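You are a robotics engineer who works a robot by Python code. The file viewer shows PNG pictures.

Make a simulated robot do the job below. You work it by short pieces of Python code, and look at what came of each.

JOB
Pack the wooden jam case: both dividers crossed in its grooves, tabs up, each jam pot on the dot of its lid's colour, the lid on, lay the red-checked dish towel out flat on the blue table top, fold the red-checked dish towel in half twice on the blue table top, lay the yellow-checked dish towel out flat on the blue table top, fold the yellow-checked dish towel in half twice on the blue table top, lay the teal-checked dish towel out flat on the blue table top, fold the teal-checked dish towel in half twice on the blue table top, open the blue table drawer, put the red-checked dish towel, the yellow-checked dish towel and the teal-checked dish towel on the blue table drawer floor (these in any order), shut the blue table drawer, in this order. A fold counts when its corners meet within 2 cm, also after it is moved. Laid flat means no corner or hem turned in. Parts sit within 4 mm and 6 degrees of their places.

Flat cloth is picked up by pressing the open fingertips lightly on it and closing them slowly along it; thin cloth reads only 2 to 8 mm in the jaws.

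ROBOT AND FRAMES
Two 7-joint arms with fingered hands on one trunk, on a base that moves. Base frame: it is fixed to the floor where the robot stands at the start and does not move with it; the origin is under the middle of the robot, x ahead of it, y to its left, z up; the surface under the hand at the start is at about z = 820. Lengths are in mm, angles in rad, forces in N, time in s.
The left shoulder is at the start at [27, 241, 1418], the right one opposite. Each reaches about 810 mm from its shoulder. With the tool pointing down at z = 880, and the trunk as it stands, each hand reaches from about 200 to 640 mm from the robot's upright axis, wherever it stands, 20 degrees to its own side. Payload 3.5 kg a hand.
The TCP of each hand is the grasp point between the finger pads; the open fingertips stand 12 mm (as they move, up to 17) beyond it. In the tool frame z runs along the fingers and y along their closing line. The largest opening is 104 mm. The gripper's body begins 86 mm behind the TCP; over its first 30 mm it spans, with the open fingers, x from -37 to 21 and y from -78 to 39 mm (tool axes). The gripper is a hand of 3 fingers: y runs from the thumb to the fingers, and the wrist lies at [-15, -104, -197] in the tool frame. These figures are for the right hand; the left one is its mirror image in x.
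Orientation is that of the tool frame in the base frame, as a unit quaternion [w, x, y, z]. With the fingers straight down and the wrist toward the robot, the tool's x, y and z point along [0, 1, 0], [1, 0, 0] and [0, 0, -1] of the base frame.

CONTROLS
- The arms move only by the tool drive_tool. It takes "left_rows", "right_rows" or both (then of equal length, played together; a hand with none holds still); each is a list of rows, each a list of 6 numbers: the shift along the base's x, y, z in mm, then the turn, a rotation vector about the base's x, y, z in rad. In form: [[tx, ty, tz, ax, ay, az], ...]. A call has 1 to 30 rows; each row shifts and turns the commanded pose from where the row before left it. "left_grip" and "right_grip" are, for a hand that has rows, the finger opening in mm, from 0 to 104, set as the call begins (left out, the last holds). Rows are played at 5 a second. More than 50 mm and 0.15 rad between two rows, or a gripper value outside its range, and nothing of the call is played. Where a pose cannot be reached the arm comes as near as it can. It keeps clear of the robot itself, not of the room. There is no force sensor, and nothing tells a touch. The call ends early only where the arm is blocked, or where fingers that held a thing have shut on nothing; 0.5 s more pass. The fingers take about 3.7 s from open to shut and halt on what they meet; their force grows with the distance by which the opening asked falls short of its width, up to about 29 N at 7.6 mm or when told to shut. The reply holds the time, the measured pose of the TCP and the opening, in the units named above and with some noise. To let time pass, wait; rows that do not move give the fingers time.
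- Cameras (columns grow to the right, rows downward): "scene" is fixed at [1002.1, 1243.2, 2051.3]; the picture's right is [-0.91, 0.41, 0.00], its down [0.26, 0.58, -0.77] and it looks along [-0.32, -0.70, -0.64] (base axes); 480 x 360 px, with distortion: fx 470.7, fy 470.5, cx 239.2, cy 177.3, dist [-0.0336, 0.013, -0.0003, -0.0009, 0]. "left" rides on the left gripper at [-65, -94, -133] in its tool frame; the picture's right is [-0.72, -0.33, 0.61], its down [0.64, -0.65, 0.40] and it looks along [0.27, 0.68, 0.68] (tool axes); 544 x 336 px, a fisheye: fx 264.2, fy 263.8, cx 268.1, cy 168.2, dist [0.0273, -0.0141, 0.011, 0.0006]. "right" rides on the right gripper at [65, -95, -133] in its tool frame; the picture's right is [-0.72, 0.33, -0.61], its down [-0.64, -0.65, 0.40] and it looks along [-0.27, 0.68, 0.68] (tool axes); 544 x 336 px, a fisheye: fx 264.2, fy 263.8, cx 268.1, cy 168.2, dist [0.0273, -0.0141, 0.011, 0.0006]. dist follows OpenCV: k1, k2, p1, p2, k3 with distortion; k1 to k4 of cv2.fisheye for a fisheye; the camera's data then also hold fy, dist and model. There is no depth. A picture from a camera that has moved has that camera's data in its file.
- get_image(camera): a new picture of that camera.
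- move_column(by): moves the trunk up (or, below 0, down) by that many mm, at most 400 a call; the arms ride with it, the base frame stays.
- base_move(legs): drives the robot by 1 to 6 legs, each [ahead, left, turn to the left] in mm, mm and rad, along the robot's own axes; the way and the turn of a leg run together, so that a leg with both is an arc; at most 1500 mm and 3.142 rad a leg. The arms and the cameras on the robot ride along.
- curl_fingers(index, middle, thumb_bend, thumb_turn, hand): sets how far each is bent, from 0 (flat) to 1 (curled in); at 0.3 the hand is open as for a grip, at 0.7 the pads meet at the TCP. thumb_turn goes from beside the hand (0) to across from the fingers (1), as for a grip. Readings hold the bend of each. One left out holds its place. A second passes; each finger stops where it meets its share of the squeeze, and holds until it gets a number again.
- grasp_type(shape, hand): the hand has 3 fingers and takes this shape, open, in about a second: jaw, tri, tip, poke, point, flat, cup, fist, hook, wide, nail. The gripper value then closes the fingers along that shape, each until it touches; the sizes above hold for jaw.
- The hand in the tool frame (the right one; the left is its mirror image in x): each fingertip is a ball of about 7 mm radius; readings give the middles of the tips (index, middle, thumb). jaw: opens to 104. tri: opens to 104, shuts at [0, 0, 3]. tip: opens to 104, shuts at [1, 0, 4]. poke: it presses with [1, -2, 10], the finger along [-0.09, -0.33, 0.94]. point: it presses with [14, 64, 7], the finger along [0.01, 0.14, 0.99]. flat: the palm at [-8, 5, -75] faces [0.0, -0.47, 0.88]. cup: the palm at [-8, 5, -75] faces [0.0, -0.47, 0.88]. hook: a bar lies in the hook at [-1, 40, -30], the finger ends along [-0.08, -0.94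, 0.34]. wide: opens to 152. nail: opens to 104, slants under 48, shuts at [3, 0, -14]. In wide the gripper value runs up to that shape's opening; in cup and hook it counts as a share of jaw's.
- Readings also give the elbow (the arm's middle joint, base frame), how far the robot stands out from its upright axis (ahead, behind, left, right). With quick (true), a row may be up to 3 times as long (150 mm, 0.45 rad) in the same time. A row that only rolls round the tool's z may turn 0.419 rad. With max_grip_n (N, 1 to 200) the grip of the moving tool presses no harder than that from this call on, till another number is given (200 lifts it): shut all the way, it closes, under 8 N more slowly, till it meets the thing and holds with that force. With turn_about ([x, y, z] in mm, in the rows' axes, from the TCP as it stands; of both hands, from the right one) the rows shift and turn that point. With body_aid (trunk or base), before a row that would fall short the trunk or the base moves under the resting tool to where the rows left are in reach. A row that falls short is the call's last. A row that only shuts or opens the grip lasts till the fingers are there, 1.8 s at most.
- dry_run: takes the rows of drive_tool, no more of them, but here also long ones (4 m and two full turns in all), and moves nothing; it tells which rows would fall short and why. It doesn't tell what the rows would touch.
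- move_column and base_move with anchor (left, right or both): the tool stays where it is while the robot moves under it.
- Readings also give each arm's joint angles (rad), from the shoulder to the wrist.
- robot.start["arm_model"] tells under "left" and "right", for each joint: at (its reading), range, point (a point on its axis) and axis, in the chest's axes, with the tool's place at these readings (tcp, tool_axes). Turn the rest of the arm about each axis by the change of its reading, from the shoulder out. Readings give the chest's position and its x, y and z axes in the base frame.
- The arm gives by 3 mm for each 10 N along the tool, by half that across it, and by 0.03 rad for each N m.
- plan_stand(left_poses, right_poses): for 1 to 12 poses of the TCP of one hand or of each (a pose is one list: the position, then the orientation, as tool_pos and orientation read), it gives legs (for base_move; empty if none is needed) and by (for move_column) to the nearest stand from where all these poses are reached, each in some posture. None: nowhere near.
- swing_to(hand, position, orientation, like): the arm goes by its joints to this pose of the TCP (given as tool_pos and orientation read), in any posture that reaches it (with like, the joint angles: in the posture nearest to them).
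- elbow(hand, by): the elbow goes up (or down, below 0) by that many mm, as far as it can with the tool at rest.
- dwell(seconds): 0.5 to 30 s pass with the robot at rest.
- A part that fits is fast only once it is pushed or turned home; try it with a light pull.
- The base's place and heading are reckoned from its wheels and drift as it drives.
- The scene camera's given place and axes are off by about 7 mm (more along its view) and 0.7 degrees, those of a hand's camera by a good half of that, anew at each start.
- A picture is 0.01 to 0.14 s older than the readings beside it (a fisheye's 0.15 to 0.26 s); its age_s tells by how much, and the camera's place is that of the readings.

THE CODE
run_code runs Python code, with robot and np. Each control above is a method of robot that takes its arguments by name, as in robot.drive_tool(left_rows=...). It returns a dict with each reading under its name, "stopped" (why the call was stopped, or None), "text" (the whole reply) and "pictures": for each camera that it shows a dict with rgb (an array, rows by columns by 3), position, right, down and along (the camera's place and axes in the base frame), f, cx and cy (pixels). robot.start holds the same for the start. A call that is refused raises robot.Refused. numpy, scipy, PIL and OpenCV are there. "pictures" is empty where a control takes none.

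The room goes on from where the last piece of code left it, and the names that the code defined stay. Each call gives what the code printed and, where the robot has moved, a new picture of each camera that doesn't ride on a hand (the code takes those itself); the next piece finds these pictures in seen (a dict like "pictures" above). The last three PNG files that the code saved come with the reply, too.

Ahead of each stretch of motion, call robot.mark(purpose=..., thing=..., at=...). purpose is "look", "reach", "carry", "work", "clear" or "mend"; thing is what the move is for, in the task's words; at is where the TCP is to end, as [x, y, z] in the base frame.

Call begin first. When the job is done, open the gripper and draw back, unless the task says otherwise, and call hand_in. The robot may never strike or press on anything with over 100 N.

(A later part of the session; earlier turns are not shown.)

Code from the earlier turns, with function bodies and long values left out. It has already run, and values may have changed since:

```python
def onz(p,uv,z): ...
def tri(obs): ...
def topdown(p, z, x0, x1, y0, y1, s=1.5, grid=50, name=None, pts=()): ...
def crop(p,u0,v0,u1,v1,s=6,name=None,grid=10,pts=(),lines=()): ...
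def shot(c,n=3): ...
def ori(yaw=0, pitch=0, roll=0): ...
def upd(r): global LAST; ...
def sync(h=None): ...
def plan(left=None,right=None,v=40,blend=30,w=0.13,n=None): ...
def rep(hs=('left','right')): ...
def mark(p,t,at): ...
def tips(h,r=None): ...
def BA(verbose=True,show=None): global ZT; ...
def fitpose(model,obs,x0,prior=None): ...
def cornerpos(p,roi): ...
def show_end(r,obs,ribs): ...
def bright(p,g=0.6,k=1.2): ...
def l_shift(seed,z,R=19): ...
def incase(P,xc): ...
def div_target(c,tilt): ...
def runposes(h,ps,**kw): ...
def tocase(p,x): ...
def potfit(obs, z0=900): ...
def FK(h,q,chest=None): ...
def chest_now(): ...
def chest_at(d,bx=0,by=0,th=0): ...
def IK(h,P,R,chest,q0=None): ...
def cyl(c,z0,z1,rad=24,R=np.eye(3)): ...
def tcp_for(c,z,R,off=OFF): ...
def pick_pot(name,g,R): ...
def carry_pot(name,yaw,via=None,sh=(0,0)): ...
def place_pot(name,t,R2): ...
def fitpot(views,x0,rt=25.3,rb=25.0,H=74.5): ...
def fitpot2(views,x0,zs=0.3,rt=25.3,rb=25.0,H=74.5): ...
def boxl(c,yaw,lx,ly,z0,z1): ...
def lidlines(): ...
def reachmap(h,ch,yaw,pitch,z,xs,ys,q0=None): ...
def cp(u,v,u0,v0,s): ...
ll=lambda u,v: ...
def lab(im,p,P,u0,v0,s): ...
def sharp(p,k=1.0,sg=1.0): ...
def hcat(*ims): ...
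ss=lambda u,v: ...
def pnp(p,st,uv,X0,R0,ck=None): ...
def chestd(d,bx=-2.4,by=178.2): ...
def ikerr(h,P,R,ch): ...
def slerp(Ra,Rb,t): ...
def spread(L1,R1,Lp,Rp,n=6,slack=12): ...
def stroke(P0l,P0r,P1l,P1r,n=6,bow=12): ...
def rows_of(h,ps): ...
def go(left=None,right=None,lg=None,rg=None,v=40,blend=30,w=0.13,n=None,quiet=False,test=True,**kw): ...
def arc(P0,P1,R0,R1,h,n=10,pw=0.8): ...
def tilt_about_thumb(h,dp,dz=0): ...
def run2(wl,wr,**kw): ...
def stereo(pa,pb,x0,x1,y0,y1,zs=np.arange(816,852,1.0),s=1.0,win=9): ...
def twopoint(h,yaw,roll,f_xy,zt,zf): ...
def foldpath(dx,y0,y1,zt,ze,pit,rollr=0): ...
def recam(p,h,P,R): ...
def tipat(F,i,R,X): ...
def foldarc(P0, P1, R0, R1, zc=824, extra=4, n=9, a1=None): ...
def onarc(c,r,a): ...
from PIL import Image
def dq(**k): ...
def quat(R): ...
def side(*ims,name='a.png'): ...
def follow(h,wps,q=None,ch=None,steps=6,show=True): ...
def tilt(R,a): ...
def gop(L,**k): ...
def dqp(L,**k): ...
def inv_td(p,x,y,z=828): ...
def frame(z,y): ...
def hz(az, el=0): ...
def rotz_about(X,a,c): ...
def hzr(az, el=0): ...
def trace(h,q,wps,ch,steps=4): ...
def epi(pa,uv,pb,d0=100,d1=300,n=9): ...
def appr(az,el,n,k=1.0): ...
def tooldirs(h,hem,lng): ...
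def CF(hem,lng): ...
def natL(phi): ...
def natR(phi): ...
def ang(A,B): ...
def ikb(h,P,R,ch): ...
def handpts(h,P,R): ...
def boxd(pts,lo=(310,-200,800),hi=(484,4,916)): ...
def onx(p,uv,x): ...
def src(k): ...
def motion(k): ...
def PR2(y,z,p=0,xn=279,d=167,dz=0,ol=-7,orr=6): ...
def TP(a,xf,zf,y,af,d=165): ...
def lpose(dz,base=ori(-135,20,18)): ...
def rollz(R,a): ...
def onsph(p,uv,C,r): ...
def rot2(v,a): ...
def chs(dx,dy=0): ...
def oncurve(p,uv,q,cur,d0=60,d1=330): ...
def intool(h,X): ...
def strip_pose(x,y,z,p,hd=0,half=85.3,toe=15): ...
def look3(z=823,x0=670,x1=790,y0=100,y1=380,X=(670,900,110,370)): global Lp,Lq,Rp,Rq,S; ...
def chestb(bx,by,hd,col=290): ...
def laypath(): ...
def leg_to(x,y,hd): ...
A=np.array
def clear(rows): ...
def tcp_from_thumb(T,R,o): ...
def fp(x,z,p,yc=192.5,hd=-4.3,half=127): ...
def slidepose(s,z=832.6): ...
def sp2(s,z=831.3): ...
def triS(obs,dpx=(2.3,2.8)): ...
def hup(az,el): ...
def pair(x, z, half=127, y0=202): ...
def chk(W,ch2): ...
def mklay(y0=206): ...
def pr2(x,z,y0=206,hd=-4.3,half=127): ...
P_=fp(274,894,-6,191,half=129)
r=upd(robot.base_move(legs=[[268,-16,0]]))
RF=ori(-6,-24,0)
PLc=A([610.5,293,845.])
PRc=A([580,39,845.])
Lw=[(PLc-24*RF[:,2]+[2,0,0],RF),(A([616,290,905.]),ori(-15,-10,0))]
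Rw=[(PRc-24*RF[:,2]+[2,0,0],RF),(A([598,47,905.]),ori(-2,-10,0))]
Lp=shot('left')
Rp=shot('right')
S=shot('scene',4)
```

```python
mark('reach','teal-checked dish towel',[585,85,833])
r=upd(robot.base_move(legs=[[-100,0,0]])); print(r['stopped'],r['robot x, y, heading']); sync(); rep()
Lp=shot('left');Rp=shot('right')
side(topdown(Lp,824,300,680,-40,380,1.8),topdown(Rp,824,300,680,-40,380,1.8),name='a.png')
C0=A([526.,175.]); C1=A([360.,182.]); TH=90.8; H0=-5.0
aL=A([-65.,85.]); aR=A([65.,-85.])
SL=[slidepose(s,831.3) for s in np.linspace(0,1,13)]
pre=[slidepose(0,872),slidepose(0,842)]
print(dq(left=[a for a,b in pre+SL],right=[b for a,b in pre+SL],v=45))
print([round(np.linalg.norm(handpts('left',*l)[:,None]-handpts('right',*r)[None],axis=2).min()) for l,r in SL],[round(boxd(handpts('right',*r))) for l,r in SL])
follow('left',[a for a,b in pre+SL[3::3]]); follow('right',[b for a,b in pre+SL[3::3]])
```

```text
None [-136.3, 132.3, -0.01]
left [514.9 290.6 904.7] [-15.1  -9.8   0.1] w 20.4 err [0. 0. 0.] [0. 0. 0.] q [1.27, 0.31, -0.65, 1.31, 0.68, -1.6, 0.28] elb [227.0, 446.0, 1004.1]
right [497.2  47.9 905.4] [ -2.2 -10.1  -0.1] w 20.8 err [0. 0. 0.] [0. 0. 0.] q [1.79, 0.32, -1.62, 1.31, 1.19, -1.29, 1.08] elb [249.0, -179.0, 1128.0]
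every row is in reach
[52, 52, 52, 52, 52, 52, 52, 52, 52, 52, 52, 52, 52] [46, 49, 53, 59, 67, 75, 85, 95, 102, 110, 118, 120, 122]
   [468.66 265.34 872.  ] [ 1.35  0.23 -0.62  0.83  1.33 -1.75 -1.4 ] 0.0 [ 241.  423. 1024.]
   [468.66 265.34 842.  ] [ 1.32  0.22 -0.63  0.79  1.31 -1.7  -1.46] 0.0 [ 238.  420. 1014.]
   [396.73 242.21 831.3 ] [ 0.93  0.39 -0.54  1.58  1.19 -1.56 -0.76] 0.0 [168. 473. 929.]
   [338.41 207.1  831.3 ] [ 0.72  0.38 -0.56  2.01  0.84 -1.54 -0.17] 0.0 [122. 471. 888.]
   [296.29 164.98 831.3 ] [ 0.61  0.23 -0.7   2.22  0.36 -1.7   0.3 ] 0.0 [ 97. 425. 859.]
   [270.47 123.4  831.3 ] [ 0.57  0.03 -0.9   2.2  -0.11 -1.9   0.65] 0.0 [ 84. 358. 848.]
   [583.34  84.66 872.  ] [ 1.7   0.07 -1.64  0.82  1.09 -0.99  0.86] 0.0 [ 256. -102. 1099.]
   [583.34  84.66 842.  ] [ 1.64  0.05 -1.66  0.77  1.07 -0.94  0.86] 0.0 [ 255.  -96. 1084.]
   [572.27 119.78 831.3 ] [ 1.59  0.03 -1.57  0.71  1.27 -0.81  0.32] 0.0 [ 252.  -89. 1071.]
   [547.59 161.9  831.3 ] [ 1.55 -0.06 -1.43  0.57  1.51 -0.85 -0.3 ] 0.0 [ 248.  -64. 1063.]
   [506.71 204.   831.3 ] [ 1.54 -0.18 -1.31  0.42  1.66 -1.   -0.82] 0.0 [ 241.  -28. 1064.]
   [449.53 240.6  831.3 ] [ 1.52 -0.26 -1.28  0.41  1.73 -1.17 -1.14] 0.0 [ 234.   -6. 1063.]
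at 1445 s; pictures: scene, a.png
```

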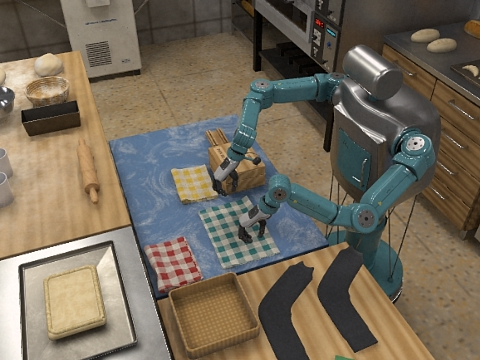

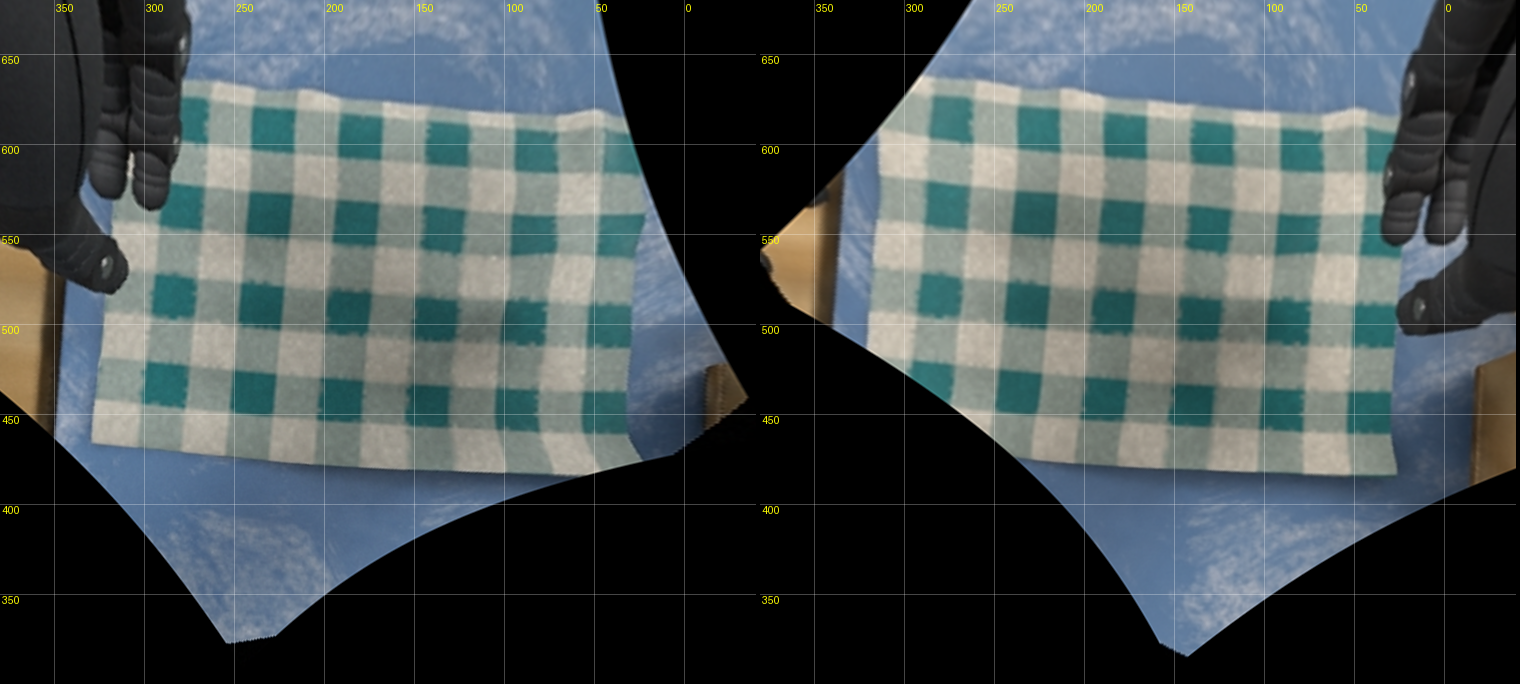

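```python
C0=A([525.,173.]); C1=A([360.,182.]); TH=90.; H0=-4.3
def slidepose(s,z=831.3):
    C=A([C0[0]+(C1[0]-C0[0])*s,173-10.7*s+19.7*s*s]); a=TH*s
    return (np.r_[C+rot2(aL,a+H0),z],ori(-105+a,0,0)),(np.r_[C+rot2(aR,a+H0),z],ori(3+a,0,0))
SL=[slidepose(s) for s in np.linspace(0,1,13)]
pre=[slidepose(0,872),slidepose(0,842)]
mark('reach','teal-checked dish towel',SL[0][1][0])
gop(pre,v=26,blend=15,quiet=True)
gop([SL[0]],v=6); print(np.round(tips('left'),1),np.round(tips('right'),1))
mark('work','teal-checked dish towel',SL[-1][1][0])
gop(SL[1:7],v=9,w=0.07,blend=3)
S=shot('scene',n=4);Rp=shot('right',n=4);Lp=shot('left',n=4)
side(topdown(Lp,824,220,680,-40,380,1.8,pts=tips('left')),topdown(Rp,824,220,680,-40,380,1.8,pts=tips('right')),name='a.png')
topdown(S,823,200,730,-40,400,1.6,name='c.png')
```

```text
t 1449.7 rows 4 stopped None
left [466.6 262.  833.4] [-104.9    0.2    0.3] w 20.4 err [ 0.  -0.6  2.1] [-0.3 -0.2  0.1] q [1.3, 0.22, -0.65, 0.79, 1.32, -1.68, -1.46] elb [235.0, 420.0, 1010.0]
right [583.3  83.8 833.2] [3.  0.4 0.1] w 20.8 err [-0.1  0.4  1.9] [ 0.1 -0.4 -0. ] q [1.61, 0.04, -1.63, 0.76, 1.02, -0.93, 0.86] elb [252.0, -95.0, 1075.0]
[[455.3 246.8 829. ]
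 [472.5 242.9 830. ]
 [470.5 279.9 830.3]] [[601.1  90.6 829.8]
 [600.6  73.4 829.4]
 [566.1  83.2 830.7]]
t 1453.9 rows 18 stopped None
left [337.6 193.8 833.1] [-60.    0.1   0.1] w 20.8 err [-0.2 -0.8  1.8] [-0.1 -0.1  0. ] q [0.77, 0.4, -0.64, 2.0, 0.85, -1.49, -0.11] elb [132.0, 475.0, 898.0]
right [547.9 150.9 833.3] [48.1  0.6 -0.3] w 20.4 err [0.7 0.4 2. ] [ 0.3 -0.6  0.1] q [1.55, -0.0, -1.42, 0.65, 1.48, -0.84, -0.27] elb [249.0, -80.0, 1062.0]
at 1454 s; pictures: scene, a.png, c.png
```

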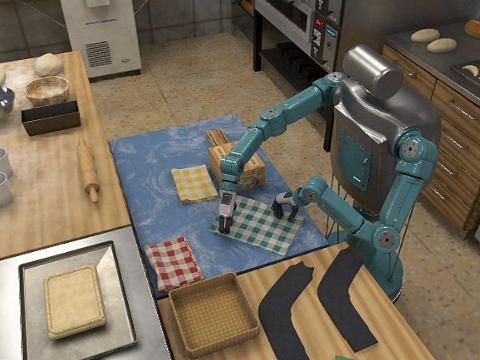

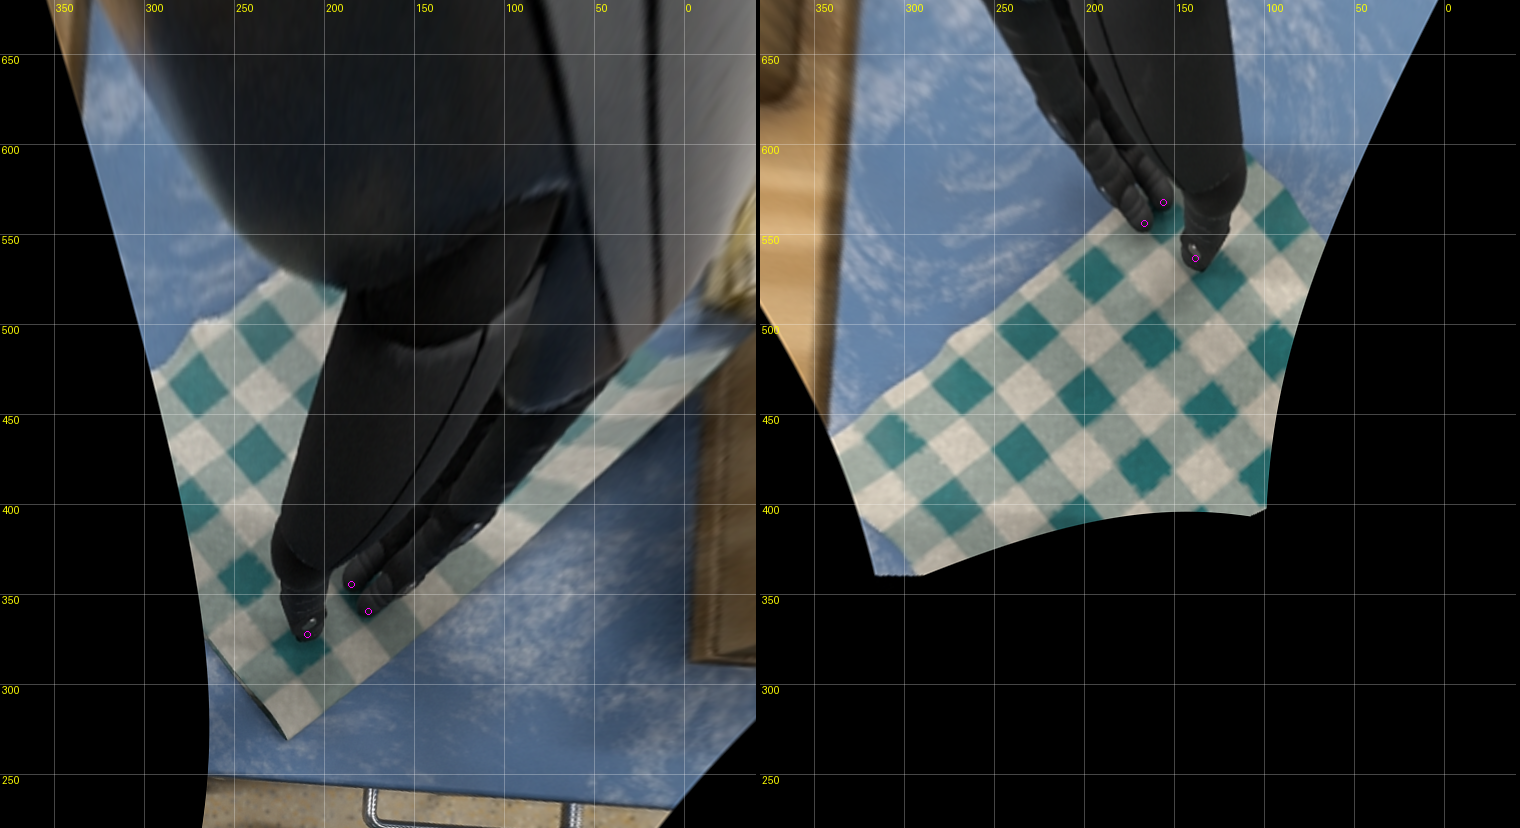

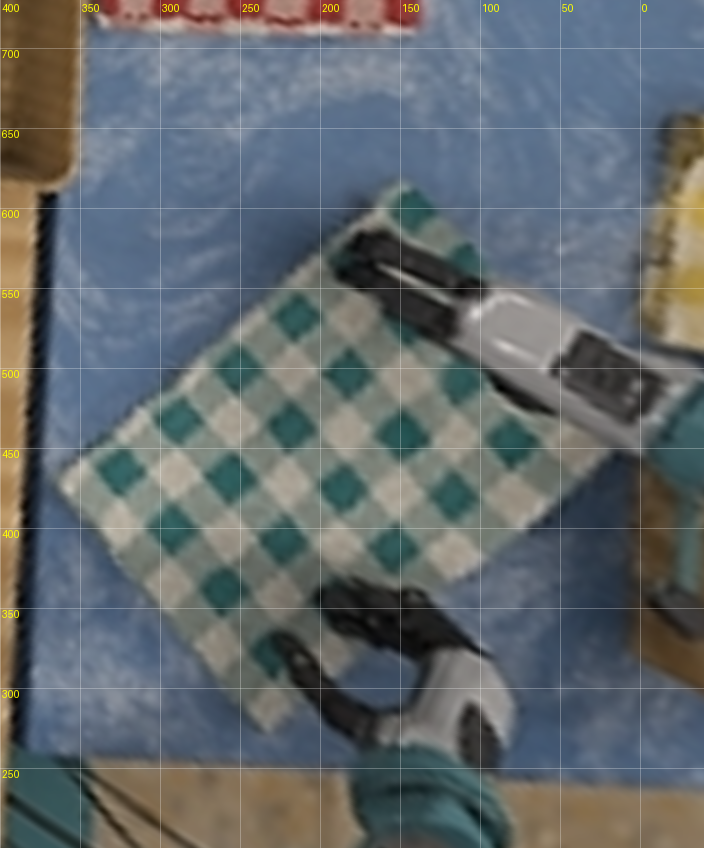

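```python
gop(SL[7:],v=9,w=0.07,blend=3)
S=shot('scene',n=4);Rp=shot('right',n=4);Lp=shot('left',n=4)
side(topdown(Lp,824,180,560,20,360,2,pts=tips('left')),topdown(Rp,824,180,560,20,360,2,pts=tips('right')),name='a.png')
topdown(S,823,180,630,-40,400,1.6,name='c.png')
side(Image.fromarray(Lp['rgb']),Image.fromarray(Rp['rgb']),name='b.png')
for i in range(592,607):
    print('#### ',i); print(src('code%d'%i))
```

```text
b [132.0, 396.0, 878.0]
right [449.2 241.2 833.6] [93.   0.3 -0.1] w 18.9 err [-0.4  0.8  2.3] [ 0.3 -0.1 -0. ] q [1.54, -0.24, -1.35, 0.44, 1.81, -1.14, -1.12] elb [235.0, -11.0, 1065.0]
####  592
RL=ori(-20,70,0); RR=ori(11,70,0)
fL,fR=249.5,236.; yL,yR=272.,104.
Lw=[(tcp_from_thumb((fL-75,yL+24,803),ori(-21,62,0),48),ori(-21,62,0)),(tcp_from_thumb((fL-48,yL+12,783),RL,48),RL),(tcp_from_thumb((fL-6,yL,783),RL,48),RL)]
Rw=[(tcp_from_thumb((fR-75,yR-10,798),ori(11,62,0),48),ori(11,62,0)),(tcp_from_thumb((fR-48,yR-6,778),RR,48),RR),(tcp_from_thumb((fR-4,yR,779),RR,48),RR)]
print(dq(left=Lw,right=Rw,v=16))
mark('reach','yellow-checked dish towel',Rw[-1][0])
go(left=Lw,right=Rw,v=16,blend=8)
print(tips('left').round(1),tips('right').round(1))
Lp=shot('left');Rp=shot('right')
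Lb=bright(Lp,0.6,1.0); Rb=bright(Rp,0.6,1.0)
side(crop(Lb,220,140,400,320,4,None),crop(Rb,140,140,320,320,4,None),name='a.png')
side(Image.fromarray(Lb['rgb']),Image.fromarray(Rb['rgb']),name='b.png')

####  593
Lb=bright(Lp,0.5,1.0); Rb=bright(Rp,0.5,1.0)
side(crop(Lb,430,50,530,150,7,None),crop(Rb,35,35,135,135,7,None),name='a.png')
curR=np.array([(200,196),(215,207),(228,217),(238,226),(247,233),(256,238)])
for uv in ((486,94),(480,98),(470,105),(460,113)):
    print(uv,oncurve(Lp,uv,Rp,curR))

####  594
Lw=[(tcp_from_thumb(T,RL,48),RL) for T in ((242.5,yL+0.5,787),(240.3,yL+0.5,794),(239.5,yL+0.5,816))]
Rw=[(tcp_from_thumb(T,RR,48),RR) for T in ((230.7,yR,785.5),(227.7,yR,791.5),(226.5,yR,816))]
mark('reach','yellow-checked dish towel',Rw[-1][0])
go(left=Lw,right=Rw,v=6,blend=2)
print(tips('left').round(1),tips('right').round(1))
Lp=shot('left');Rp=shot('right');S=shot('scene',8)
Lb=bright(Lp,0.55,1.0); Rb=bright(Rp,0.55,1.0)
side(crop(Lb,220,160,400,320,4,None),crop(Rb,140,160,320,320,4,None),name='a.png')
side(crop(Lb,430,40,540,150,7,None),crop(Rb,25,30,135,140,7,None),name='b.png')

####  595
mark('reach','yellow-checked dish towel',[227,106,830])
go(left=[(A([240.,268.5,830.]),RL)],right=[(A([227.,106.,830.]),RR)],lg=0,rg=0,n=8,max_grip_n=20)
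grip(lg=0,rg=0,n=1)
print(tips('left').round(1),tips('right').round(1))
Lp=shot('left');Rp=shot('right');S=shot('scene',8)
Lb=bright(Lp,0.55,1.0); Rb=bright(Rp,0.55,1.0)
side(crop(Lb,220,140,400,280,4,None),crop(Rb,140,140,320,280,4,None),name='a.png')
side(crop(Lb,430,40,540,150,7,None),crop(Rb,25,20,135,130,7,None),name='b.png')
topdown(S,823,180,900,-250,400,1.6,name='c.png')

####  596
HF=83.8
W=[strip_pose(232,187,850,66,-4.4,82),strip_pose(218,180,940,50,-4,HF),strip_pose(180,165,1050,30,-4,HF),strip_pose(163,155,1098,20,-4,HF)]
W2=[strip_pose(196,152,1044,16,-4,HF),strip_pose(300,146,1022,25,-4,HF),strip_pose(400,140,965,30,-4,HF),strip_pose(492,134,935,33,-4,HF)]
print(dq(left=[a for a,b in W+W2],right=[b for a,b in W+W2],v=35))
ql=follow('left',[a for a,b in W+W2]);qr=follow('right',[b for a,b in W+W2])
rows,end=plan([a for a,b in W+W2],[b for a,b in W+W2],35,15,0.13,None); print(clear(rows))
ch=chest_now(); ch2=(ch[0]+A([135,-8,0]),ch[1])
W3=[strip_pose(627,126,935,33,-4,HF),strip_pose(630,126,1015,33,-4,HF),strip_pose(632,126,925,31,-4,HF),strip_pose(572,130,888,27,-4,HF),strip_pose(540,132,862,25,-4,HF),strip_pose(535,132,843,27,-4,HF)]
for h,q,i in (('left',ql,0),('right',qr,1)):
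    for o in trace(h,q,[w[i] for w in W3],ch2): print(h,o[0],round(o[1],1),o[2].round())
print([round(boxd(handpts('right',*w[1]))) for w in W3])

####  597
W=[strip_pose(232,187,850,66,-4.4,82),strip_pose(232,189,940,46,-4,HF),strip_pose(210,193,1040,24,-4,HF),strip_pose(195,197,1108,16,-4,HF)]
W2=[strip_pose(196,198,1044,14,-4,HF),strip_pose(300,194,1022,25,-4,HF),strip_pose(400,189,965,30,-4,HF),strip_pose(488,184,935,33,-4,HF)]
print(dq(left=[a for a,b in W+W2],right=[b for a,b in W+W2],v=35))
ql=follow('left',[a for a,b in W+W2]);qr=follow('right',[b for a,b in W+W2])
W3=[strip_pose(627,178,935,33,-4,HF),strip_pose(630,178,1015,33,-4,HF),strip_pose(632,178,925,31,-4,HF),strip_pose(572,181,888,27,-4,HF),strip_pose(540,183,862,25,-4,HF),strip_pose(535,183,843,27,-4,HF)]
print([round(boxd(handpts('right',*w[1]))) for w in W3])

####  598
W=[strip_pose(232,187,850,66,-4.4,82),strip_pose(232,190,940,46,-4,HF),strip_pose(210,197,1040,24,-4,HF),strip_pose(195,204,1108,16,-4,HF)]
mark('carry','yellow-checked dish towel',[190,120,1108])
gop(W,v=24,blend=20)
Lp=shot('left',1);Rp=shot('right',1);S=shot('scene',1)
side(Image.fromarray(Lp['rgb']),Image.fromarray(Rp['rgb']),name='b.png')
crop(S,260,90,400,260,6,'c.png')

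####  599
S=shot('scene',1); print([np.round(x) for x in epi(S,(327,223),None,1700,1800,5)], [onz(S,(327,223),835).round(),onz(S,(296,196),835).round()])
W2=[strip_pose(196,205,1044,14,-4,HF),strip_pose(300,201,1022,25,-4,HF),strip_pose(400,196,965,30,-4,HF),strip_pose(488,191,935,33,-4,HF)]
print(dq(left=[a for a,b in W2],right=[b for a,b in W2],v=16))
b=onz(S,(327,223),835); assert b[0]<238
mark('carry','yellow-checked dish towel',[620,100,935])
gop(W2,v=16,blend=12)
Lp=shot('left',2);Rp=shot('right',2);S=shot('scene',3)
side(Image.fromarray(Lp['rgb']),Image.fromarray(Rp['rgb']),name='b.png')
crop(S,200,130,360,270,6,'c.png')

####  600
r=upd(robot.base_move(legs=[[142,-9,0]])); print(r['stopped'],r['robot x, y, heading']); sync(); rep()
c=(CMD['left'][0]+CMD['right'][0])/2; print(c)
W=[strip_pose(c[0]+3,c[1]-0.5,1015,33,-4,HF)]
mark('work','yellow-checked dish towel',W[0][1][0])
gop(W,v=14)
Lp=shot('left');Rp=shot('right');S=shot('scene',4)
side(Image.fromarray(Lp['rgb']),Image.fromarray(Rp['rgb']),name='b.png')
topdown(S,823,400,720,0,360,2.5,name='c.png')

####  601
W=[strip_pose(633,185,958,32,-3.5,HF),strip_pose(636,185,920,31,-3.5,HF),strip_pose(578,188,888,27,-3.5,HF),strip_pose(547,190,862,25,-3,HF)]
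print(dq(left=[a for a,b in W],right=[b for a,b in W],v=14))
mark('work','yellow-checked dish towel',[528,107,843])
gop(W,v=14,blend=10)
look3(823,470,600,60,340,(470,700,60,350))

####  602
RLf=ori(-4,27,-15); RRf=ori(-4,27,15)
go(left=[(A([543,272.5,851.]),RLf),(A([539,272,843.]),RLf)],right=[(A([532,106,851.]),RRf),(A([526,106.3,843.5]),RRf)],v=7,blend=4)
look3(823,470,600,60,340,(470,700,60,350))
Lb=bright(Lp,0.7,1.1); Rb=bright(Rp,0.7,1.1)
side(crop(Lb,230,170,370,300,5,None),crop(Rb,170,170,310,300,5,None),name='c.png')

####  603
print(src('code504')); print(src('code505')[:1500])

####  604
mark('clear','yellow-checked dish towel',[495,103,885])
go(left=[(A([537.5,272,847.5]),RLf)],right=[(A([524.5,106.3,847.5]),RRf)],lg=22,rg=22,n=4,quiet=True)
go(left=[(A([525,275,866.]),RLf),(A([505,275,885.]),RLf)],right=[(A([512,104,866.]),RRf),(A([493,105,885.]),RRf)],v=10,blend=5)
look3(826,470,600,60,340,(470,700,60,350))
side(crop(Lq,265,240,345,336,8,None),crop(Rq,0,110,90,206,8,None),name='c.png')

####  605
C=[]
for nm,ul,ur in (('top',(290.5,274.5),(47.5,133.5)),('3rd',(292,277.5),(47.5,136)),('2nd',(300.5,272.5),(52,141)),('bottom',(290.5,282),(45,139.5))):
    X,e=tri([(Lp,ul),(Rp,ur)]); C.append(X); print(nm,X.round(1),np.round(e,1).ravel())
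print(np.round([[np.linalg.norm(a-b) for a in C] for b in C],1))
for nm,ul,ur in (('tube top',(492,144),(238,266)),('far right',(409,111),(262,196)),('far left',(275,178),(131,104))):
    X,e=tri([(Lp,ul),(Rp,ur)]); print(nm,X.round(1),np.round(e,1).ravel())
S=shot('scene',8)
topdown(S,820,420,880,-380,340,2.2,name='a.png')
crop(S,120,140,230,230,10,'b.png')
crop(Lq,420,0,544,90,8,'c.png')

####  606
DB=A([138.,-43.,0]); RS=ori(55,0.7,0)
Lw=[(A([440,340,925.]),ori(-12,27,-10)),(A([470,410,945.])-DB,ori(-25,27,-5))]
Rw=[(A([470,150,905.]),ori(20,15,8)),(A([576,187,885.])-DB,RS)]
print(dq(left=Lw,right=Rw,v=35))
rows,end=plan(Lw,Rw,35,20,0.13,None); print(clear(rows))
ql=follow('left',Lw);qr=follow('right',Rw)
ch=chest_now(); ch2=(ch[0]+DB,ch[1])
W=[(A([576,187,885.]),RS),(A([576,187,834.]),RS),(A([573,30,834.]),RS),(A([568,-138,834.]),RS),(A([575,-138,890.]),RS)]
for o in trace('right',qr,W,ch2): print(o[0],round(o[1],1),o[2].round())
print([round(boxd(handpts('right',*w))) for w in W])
at 1458 s; pictures: scene, a.png, c.png, b.png
```

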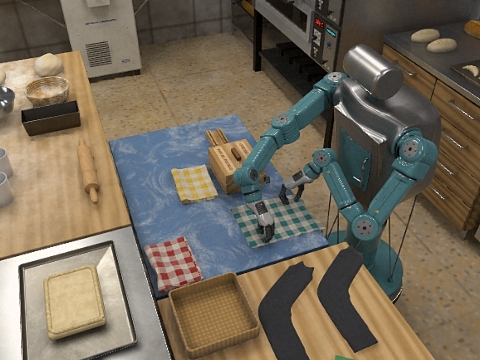

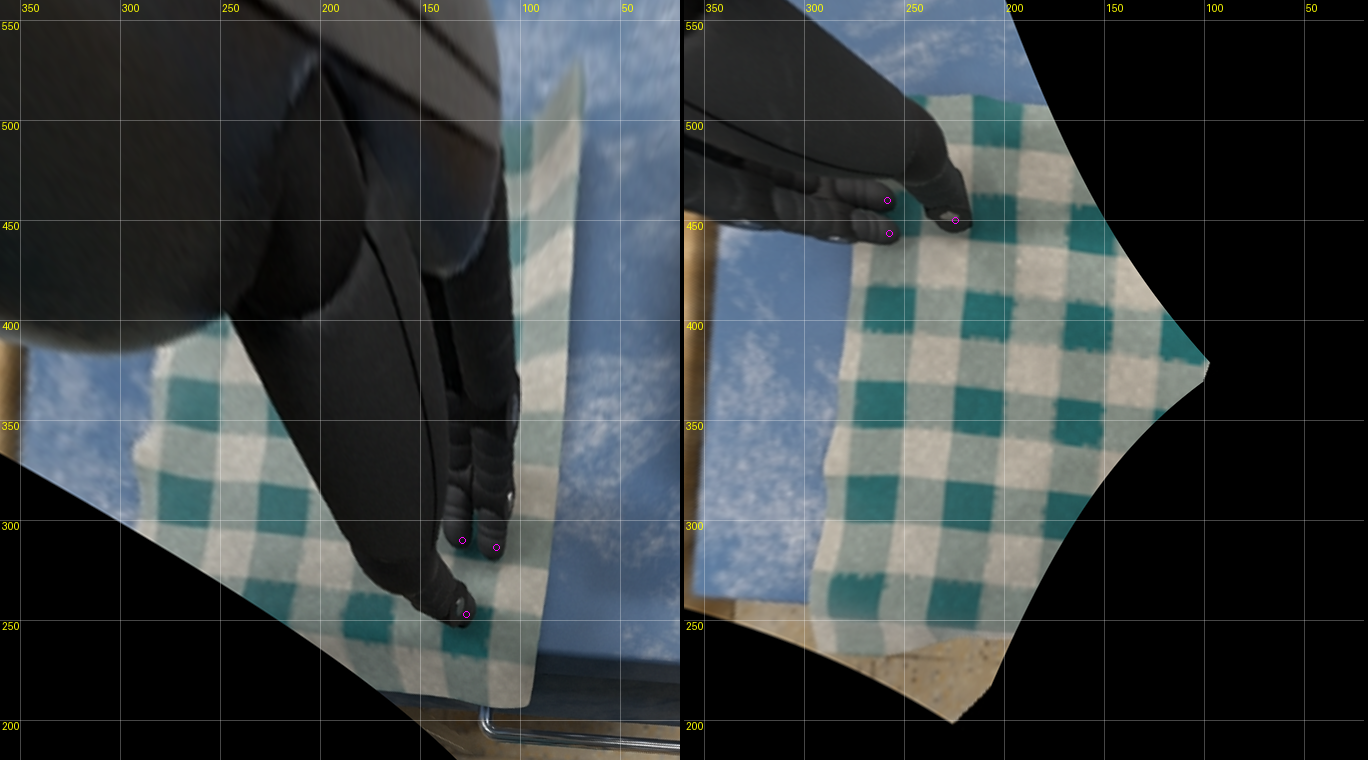

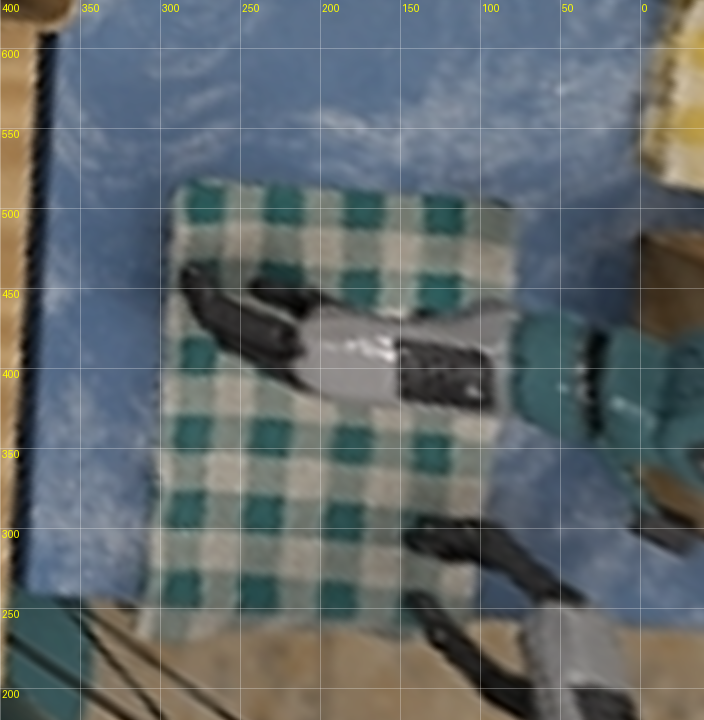

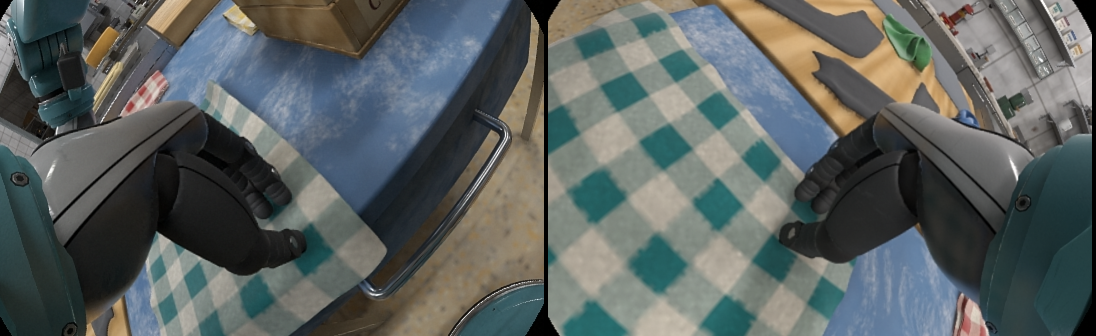

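```python
Lw=[(A([270,123,862.]),ori(-13,0,0)),(A([295,215,885.]),ori(-16,13,0)),(A([358,268,880.]),ori(-22,43,0))]
Rw=[(A([449,240,862.]),ori(93,0,0)),(A([450,140,897.]),ori(54,15,0)),(A([348,56,880.]),ori(12,43,0))]
print(dq(left=Lw,right=Rw,v=35))
rows,end=plan(Lw,Rw,35,15,0.13,None); c,d=clear(rows); print(c,d)
follow('left',Lw);follow('right',Rw)
```

```text
left hand would fall short: row 9 (row 9: joint 4 at its end (1 is at the shoulder); short by 11.0 mm and 0.087 rad; another posture of the arm reaches the last pose; with body_aid the robot looks for
[130, 131, 120, 107, 88, 72, 59, 47, 34, 21, 9, 16, 20, 18, 22] [51, 50, 44, 39, 53, 73, 95, 107, 108, 105, 110, 122, 127, 132, 134]
   [270. 123. 862.] [ 0.96  0.18 -1.14  2.23  0.27 -1.98  1.1 ] 0.0 [175. 401. 915.]
   [295. 215. 885.] [ 0.63  0.4  -0.78  2.48  0.11 -1.77  0.7 ] 5.0 [ 98. 470. 874.]
   [358. 268. 880.] [-0.02 -0.18  0.05  2.37  0.53 -0.91 -0.61] 8.5 [-80. 321. 829.]
   [449. 240. 862.] [ 1.58 -0.2  -1.36  0.54  1.81 -1.17 -1.04] 0.0 [ 241.  -24. 1077.]
   [450. 140. 897.] [ 1.48  0.49 -1.38  1.63  1.14 -0.74  0.23] 0.0 [ 221. -227. 1050.]
   [348.  56. 880.] [ 0.63  0.64 -1.15  2.35 -0.59 -1.23  1.19] 0.0 [  71. -266.  895.]
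at 1458 s; pictures: scene
```

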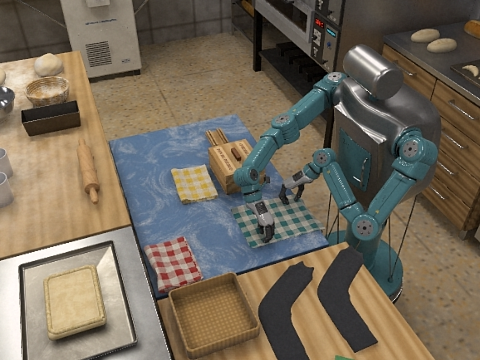

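```python
Lw=[(A([272,123,862.]),ori(-13,0,0)),(A([318,215,880.]),ori(-16,10,0)),(A([385,272,880.]),ori(-22,38,0))]
Rw=[(A([449,240,862.]),ori(93,0,0)),(A([465,152,900.]),ori(50,13,0)),(A([372,66,882.]),ori(10,38,0))]
t=dq(left=Lw,right=Rw,v=35); print(t)
rows,end=plan(Lw,Rw,35,15,0.13,None); c,d=clear(rows); print(c,d)
follow('left',Lw);follow('right',Rw)
assert min(c)>=15 and min(d)>=25 and 'every row' in t
mark('reach','teal-checked dish towel',[195,105,882])
go(left=Lw,right=Rw,lg=48,rg=48,v=35,blend=15)
r=upd(robot.base_move(legs=[[-175,38,0]])); print(r['stopped'],r['robot x, y, heading']); sync(); rep()
Lp=shot('left',5);Rp=shot('right',5);S=shot('scene',4)
crop(Lp,200,40,544,336,4,'a.png',grid=20)
crop(Rp,0,40,344,336,4,'b.png',grid=20)
```

```text
every row is in reach
[130, 133, 126, 116, 101, 88, 78, 68, 54, 41, 29, 17, 20, 26, 23] [50, 47, 42, 28, 32, 46, 63, 78, 90, 94, 96, 105, 110, 117, 120]
   [272. 123. 862.] [ 0.94  0.18 -1.13  2.22  0.25 -1.98  1.08] 0.0 [172. 399. 912.]
   [318. 215. 880.] [ 0.9   0.56 -0.97  2.4   0.31 -1.68  0.95] 0.0 [144. 513. 930.]
   [385. 272. 880.] [ 0.59  0.91 -0.85  2.31 -0.15 -0.82  1.08] 0.0 [ 54. 598. 945.]
   [449. 240. 862.] [ 1.58 -0.2  -1.36  0.54  1.81 -1.17 -1.04] 0.0 [ 241.  -24. 1077.]
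   [465. 152. 900.] [ 1.53  0.42 -1.41  1.55  1.1  -0.78  0.33] 0.0 [ 232. -206. 1060.]
   [372.  66. 882.] [ 0.89  0.6  -1.29  2.28 -0.39 -1.38  1.27] 0.0 [ 127. -256.  926.]
t 1461.6 rows 15 stopped None
left [384.9 271.6 880.5] [-22.3  37.9   0.3] w 47.0 err [-0.1 -0.4  0.5] [ 0.3  0.  -0.1] q [0.5, 0.86, -0.74, 2.31, -0.1, -0.82, 0.96] elb [44.0, 589.0, 929.0]
right [371.8  66.1 881.7] [10.3 38.   0.1] w 47.7 err [-0.2  0.1 -0.3] [0.  0.1 0.3] q [1.09, 0.63, -1.49, 2.28, -0.35, -1.44, 1.43] elb [155.0, -264.0, 962.0]
None [-311.3, 173.8, -0.01]
left [208.5 314.3 881.1] [-22.1  37.8   0.3] w 47.0 err [0. 0. 0.] [0. 0. 0.] q [0.51, 0.86, -0.74, 2.31, -0.09, -0.82, 0.96] elb [-132.0, 631.0, 929.0]
right [195.9 108.9 882.4] [10.5 38.   0. ] w 47.7 err [0. 0. 0.] [0. 0. 0.] q [1.09, 0.63, -1.49, 2.29, -0.35, -1.44, 1.43] elb [-19.0, -222.0, 962.0]
at 1463 s; pictures: scene, a.png, b.png
```

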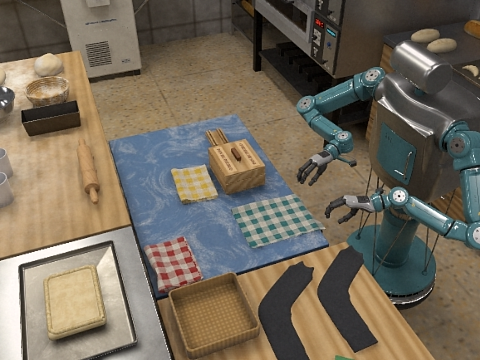

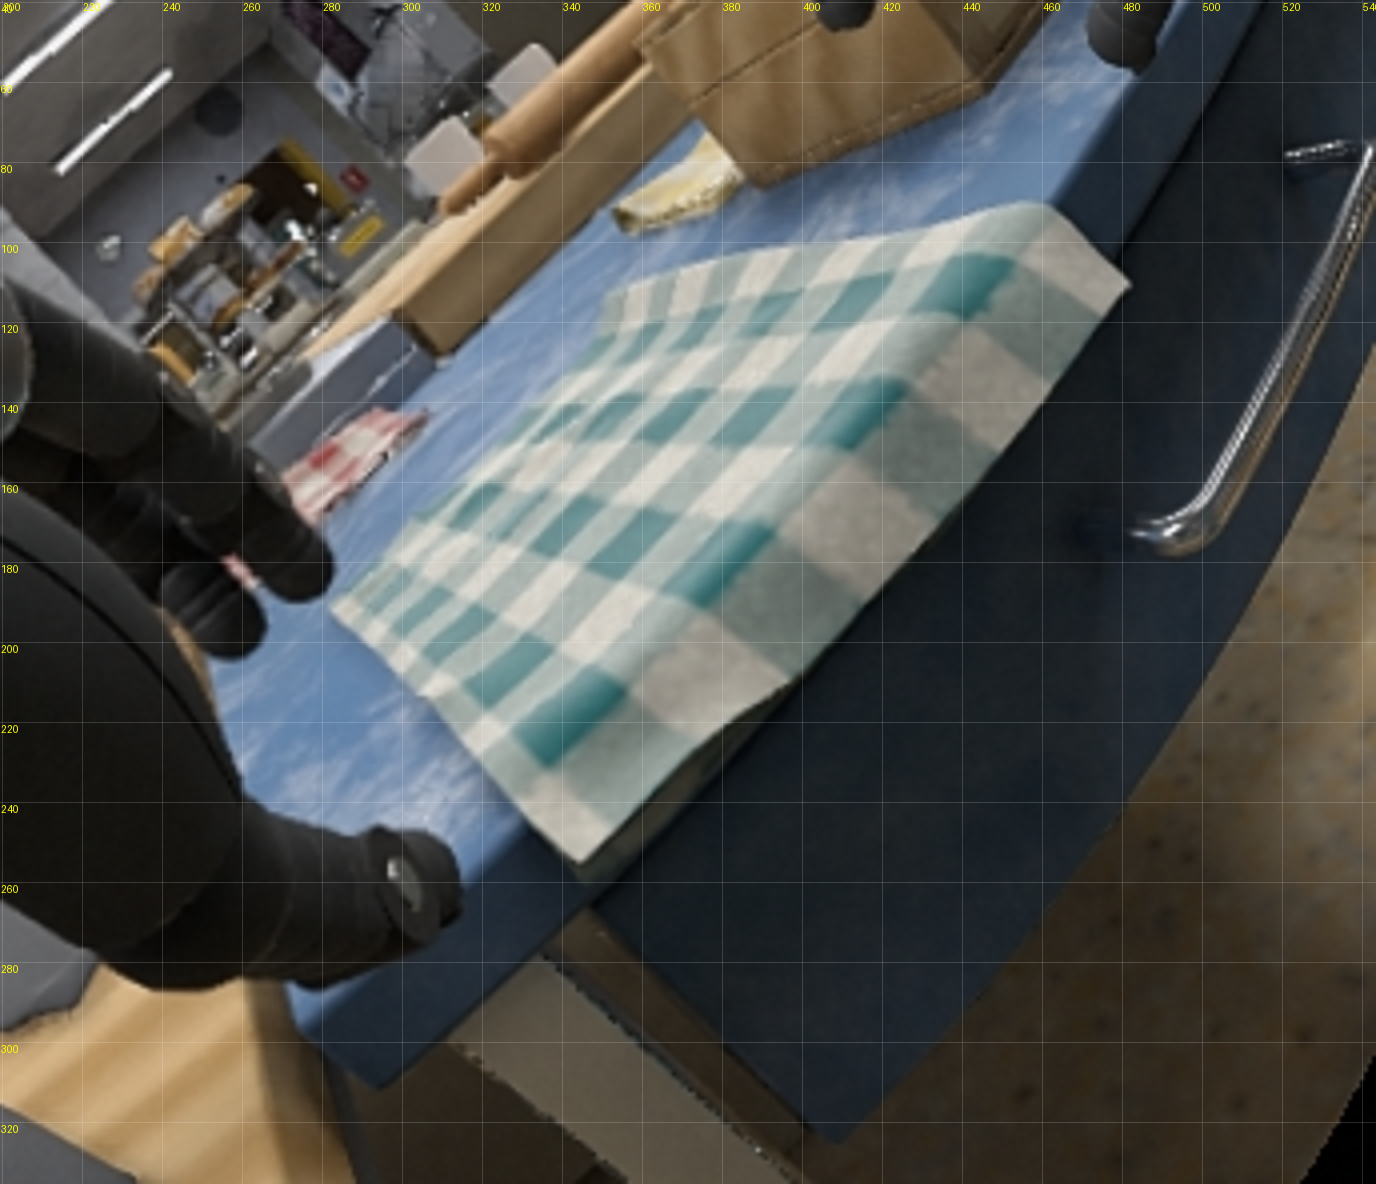

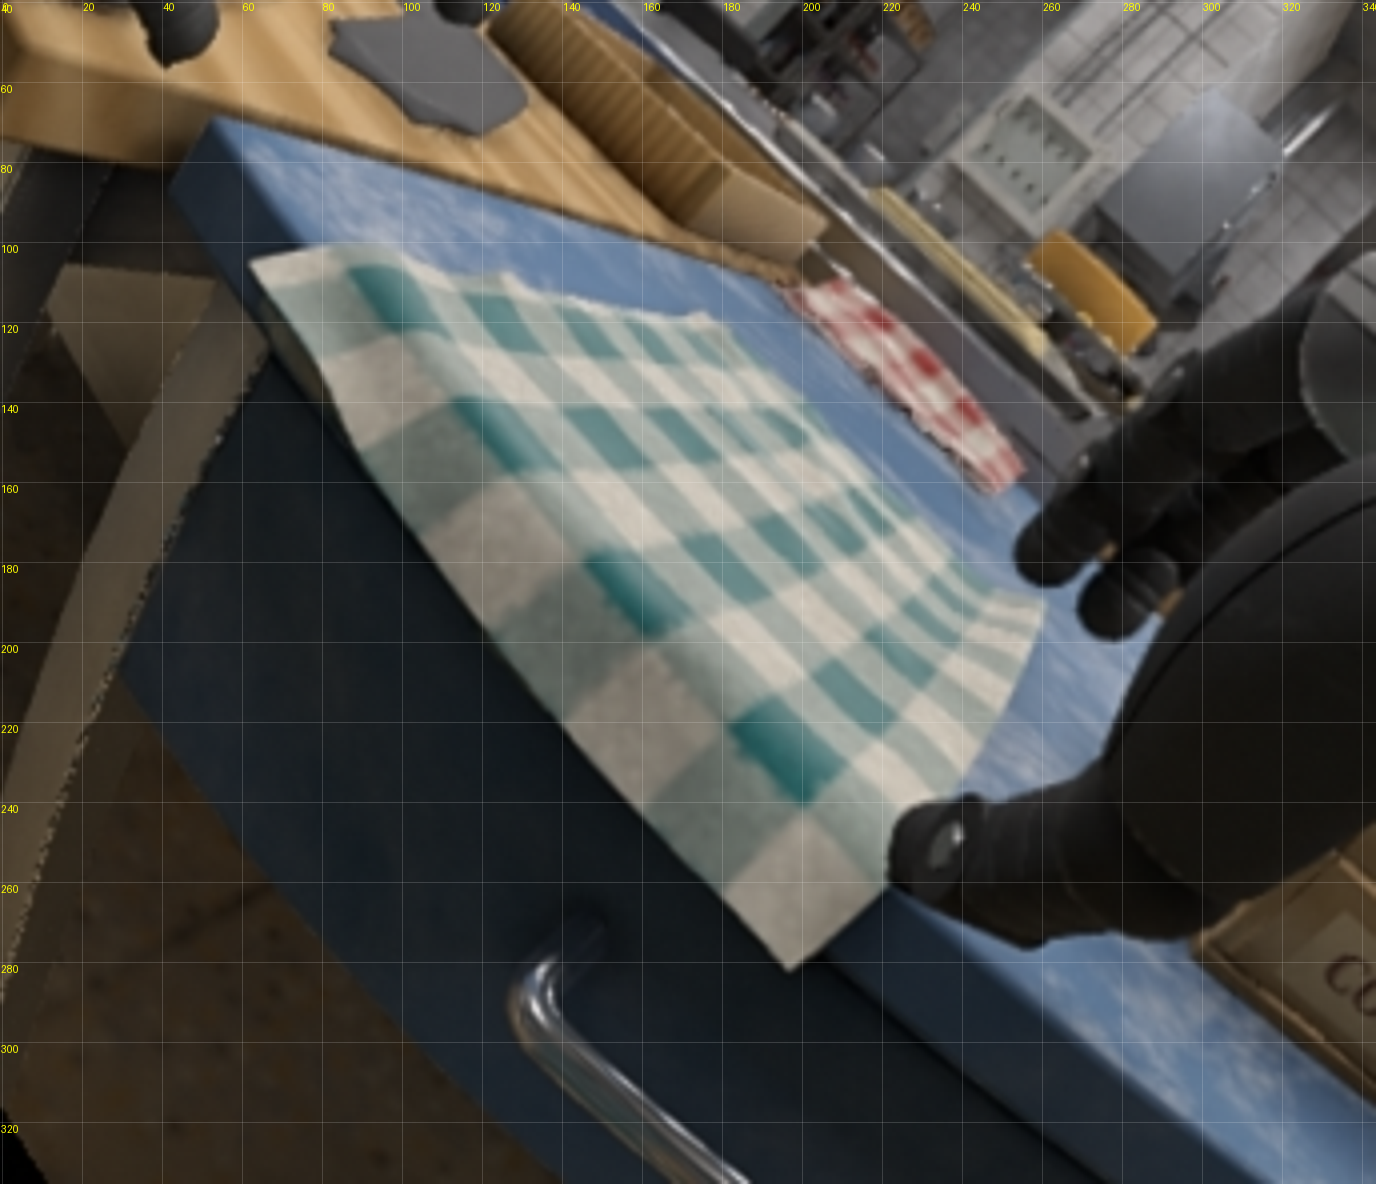

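```python
Lb=bright(Lp,0.5,1.0); Rb=bright(Rp,0.5,1.0)
side(crop(Lb,315,195,410,280,8,None),crop(Rb,45,85,110,165,8,None),name='a.png')
for nm,ul,ur in (('L tip up',(344.5,255.5),(61.5,105.3)),('L chk',(336,231.5),(86,106.5)),('L up hem1',(355,244.5),(68,114)),('L up hem2',(375,226),(78.5,130.5)),('L up hem3',(398,209.5),(89,153)),
                 ('R tip',(482.3,111),(196.7,282)),('R chk',(453,104),(200.5,240.5)),('R hem',(473,122.5),(180,263)),('R hem2',(462,137),(159.5,241.5)),
                 ('table corner top',(274,296.5),(53.5,68.7)),('table corner bot',(294.5,312),(41.5,86))):
    X,e=tri([(Lp,ul),(Rp,ur)]); print(nm,X.round(1),np.round(e,1).ravel())
print([onz(Lp,u,817.8).round(1) for u in ((463,91),(485,59),(331,246))],[onz(Rp,u,817.8).round(1) for u in ((222,263),(272,298),(76,101))])
print([onz(Lp,u,792).round(1) for u in ((479,103),(510,54),(348,264))],[onz(Rp,u,792).round(1) for u in ((205,277),(260,323))])
```

```text
L tip up [225.4 300.6 816.5] [-0. -0. -0.  0.]
L chk [247.5 289.6 825.1] [ 0.1  0.1  0.1 -0.1]
L up hem1 [226.3 288.6 815.6] [-0. -0. -0.  0.]
L up hem2 [224.8 267.  814. ] [-0. -0. -0.  0.]
L up hem3 [223.  243.5 808.1] [-0.1 -0.1 -0.1  0.1]
R tip [217.7  97.1 793.7] [ 0.  0.  0. -0.]
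R chk [230.1 118.5 821.4] [ 0.1  0.1  0.1 -0.1]
R hem [219.3 118.8 796.3] [-0.3 -0.2 -0.3  0.3]
R hem2 [219.4 143.9 798.9] [-0.2 -0.2 -0.2  0.2]
table corner top [257.6 367.9 818.3] [-0.3 -0.3 -0.3  0.2]
table corner bot [253.  366.2 794.6] [-0.4 -0.5 -0.4  0.3]
[array([233.5,  89.1, 817.8]), array([227.5,  23.3, 817.8]), array([250. , 301. , 817.8])] [array([230.6,  91.1, 817.8]), array([237.3,  30.4, 817.8]), array([252.7, 308.2, 817.8])]
[array([232.3,  76.5, 792. ]), array([219.8, -30. , 792. ]), array([250. , 301.6, 792. ])] [array([234.9,  91.4, 792. ]), array([228.2,  21.6, 792. ])]
at 1463 s; pictures: a.png
```

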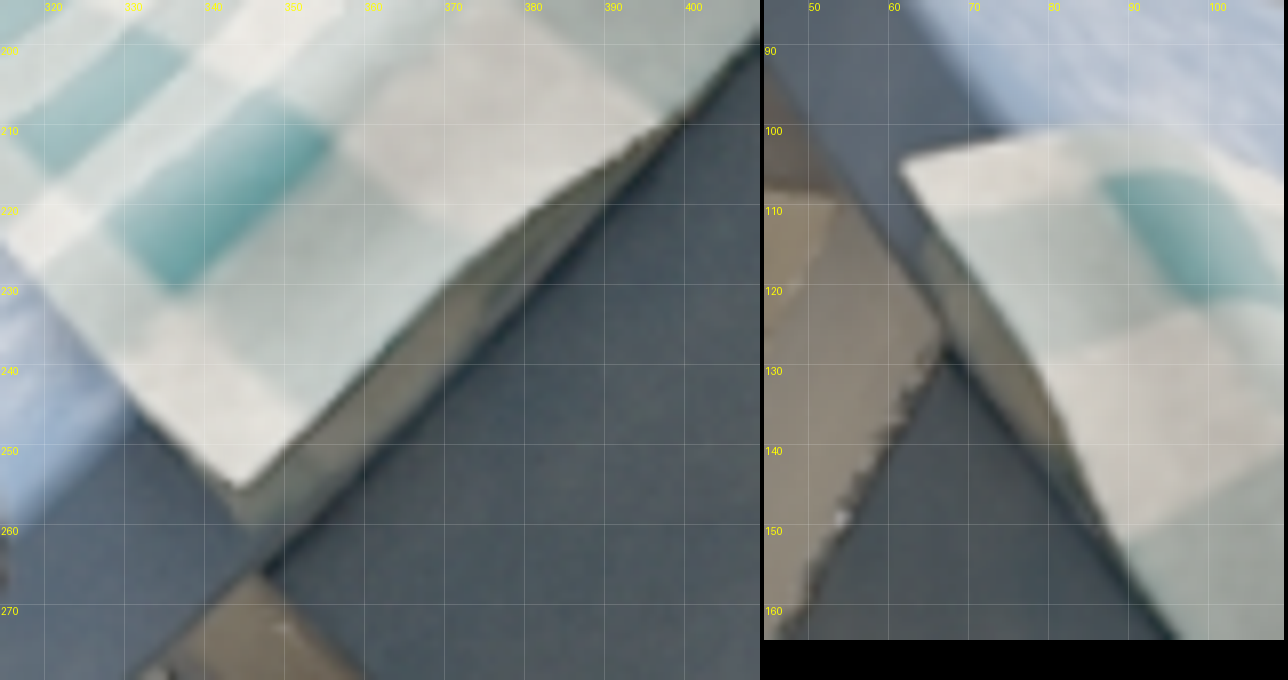

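```python
for nm,ul,ur in (('low tip',(346,261.5),(63.5,116.5)),('low tip',(346,261.5),(64,118)),('low hem',(355.5,253),(68,125)),('low hem2',(376,233.5),(79,140))):
    X,e=tri([(Lp,ul),(Rp,ur)]); print(nm,X.round(1),np.round(e,1).ravel())
curR=np.array([(63.5,116.5),(67,124),(72,131),(79,140),(86,149),(89,153)])
for uv in ((346,261.5),(355.5,253),(366,243),(376,233.5),(388,221)):
    print(uv,oncurve(Lp,uv,Rp,curR))
```

```text
low tip [239.7 302.  802.1] [ 0.1  0.1  0.1 -0.1]
low tip [241.8 301.9 800.4] [ 0.3  0.3  0.2 -0.2]
low hem [239.9 291.2 800.3] [ 0.4  0.4  0.3 -0.3]
low hem2 [235.7 267.6 801.1] [-0. -0. -0.  0.]
(346, 261.5) (array([239.8, 302. , 802.1]), np.float64(0.2))
(355.5, 253) (array([230.1, 292.4, 807.2]), np.float64(0.1))
(366, 243) (array([218.9, 282.7, 813.6]), np.float64(0.0))
(376, 233.5) (array([230.5, 268.9, 804.5]), np.float64(0.0))
(388, 221) (array([210.8, 260.6, 816.8]), np.float64(0.1))
at 1463 s; pictures: none, as the robot has not moved
```

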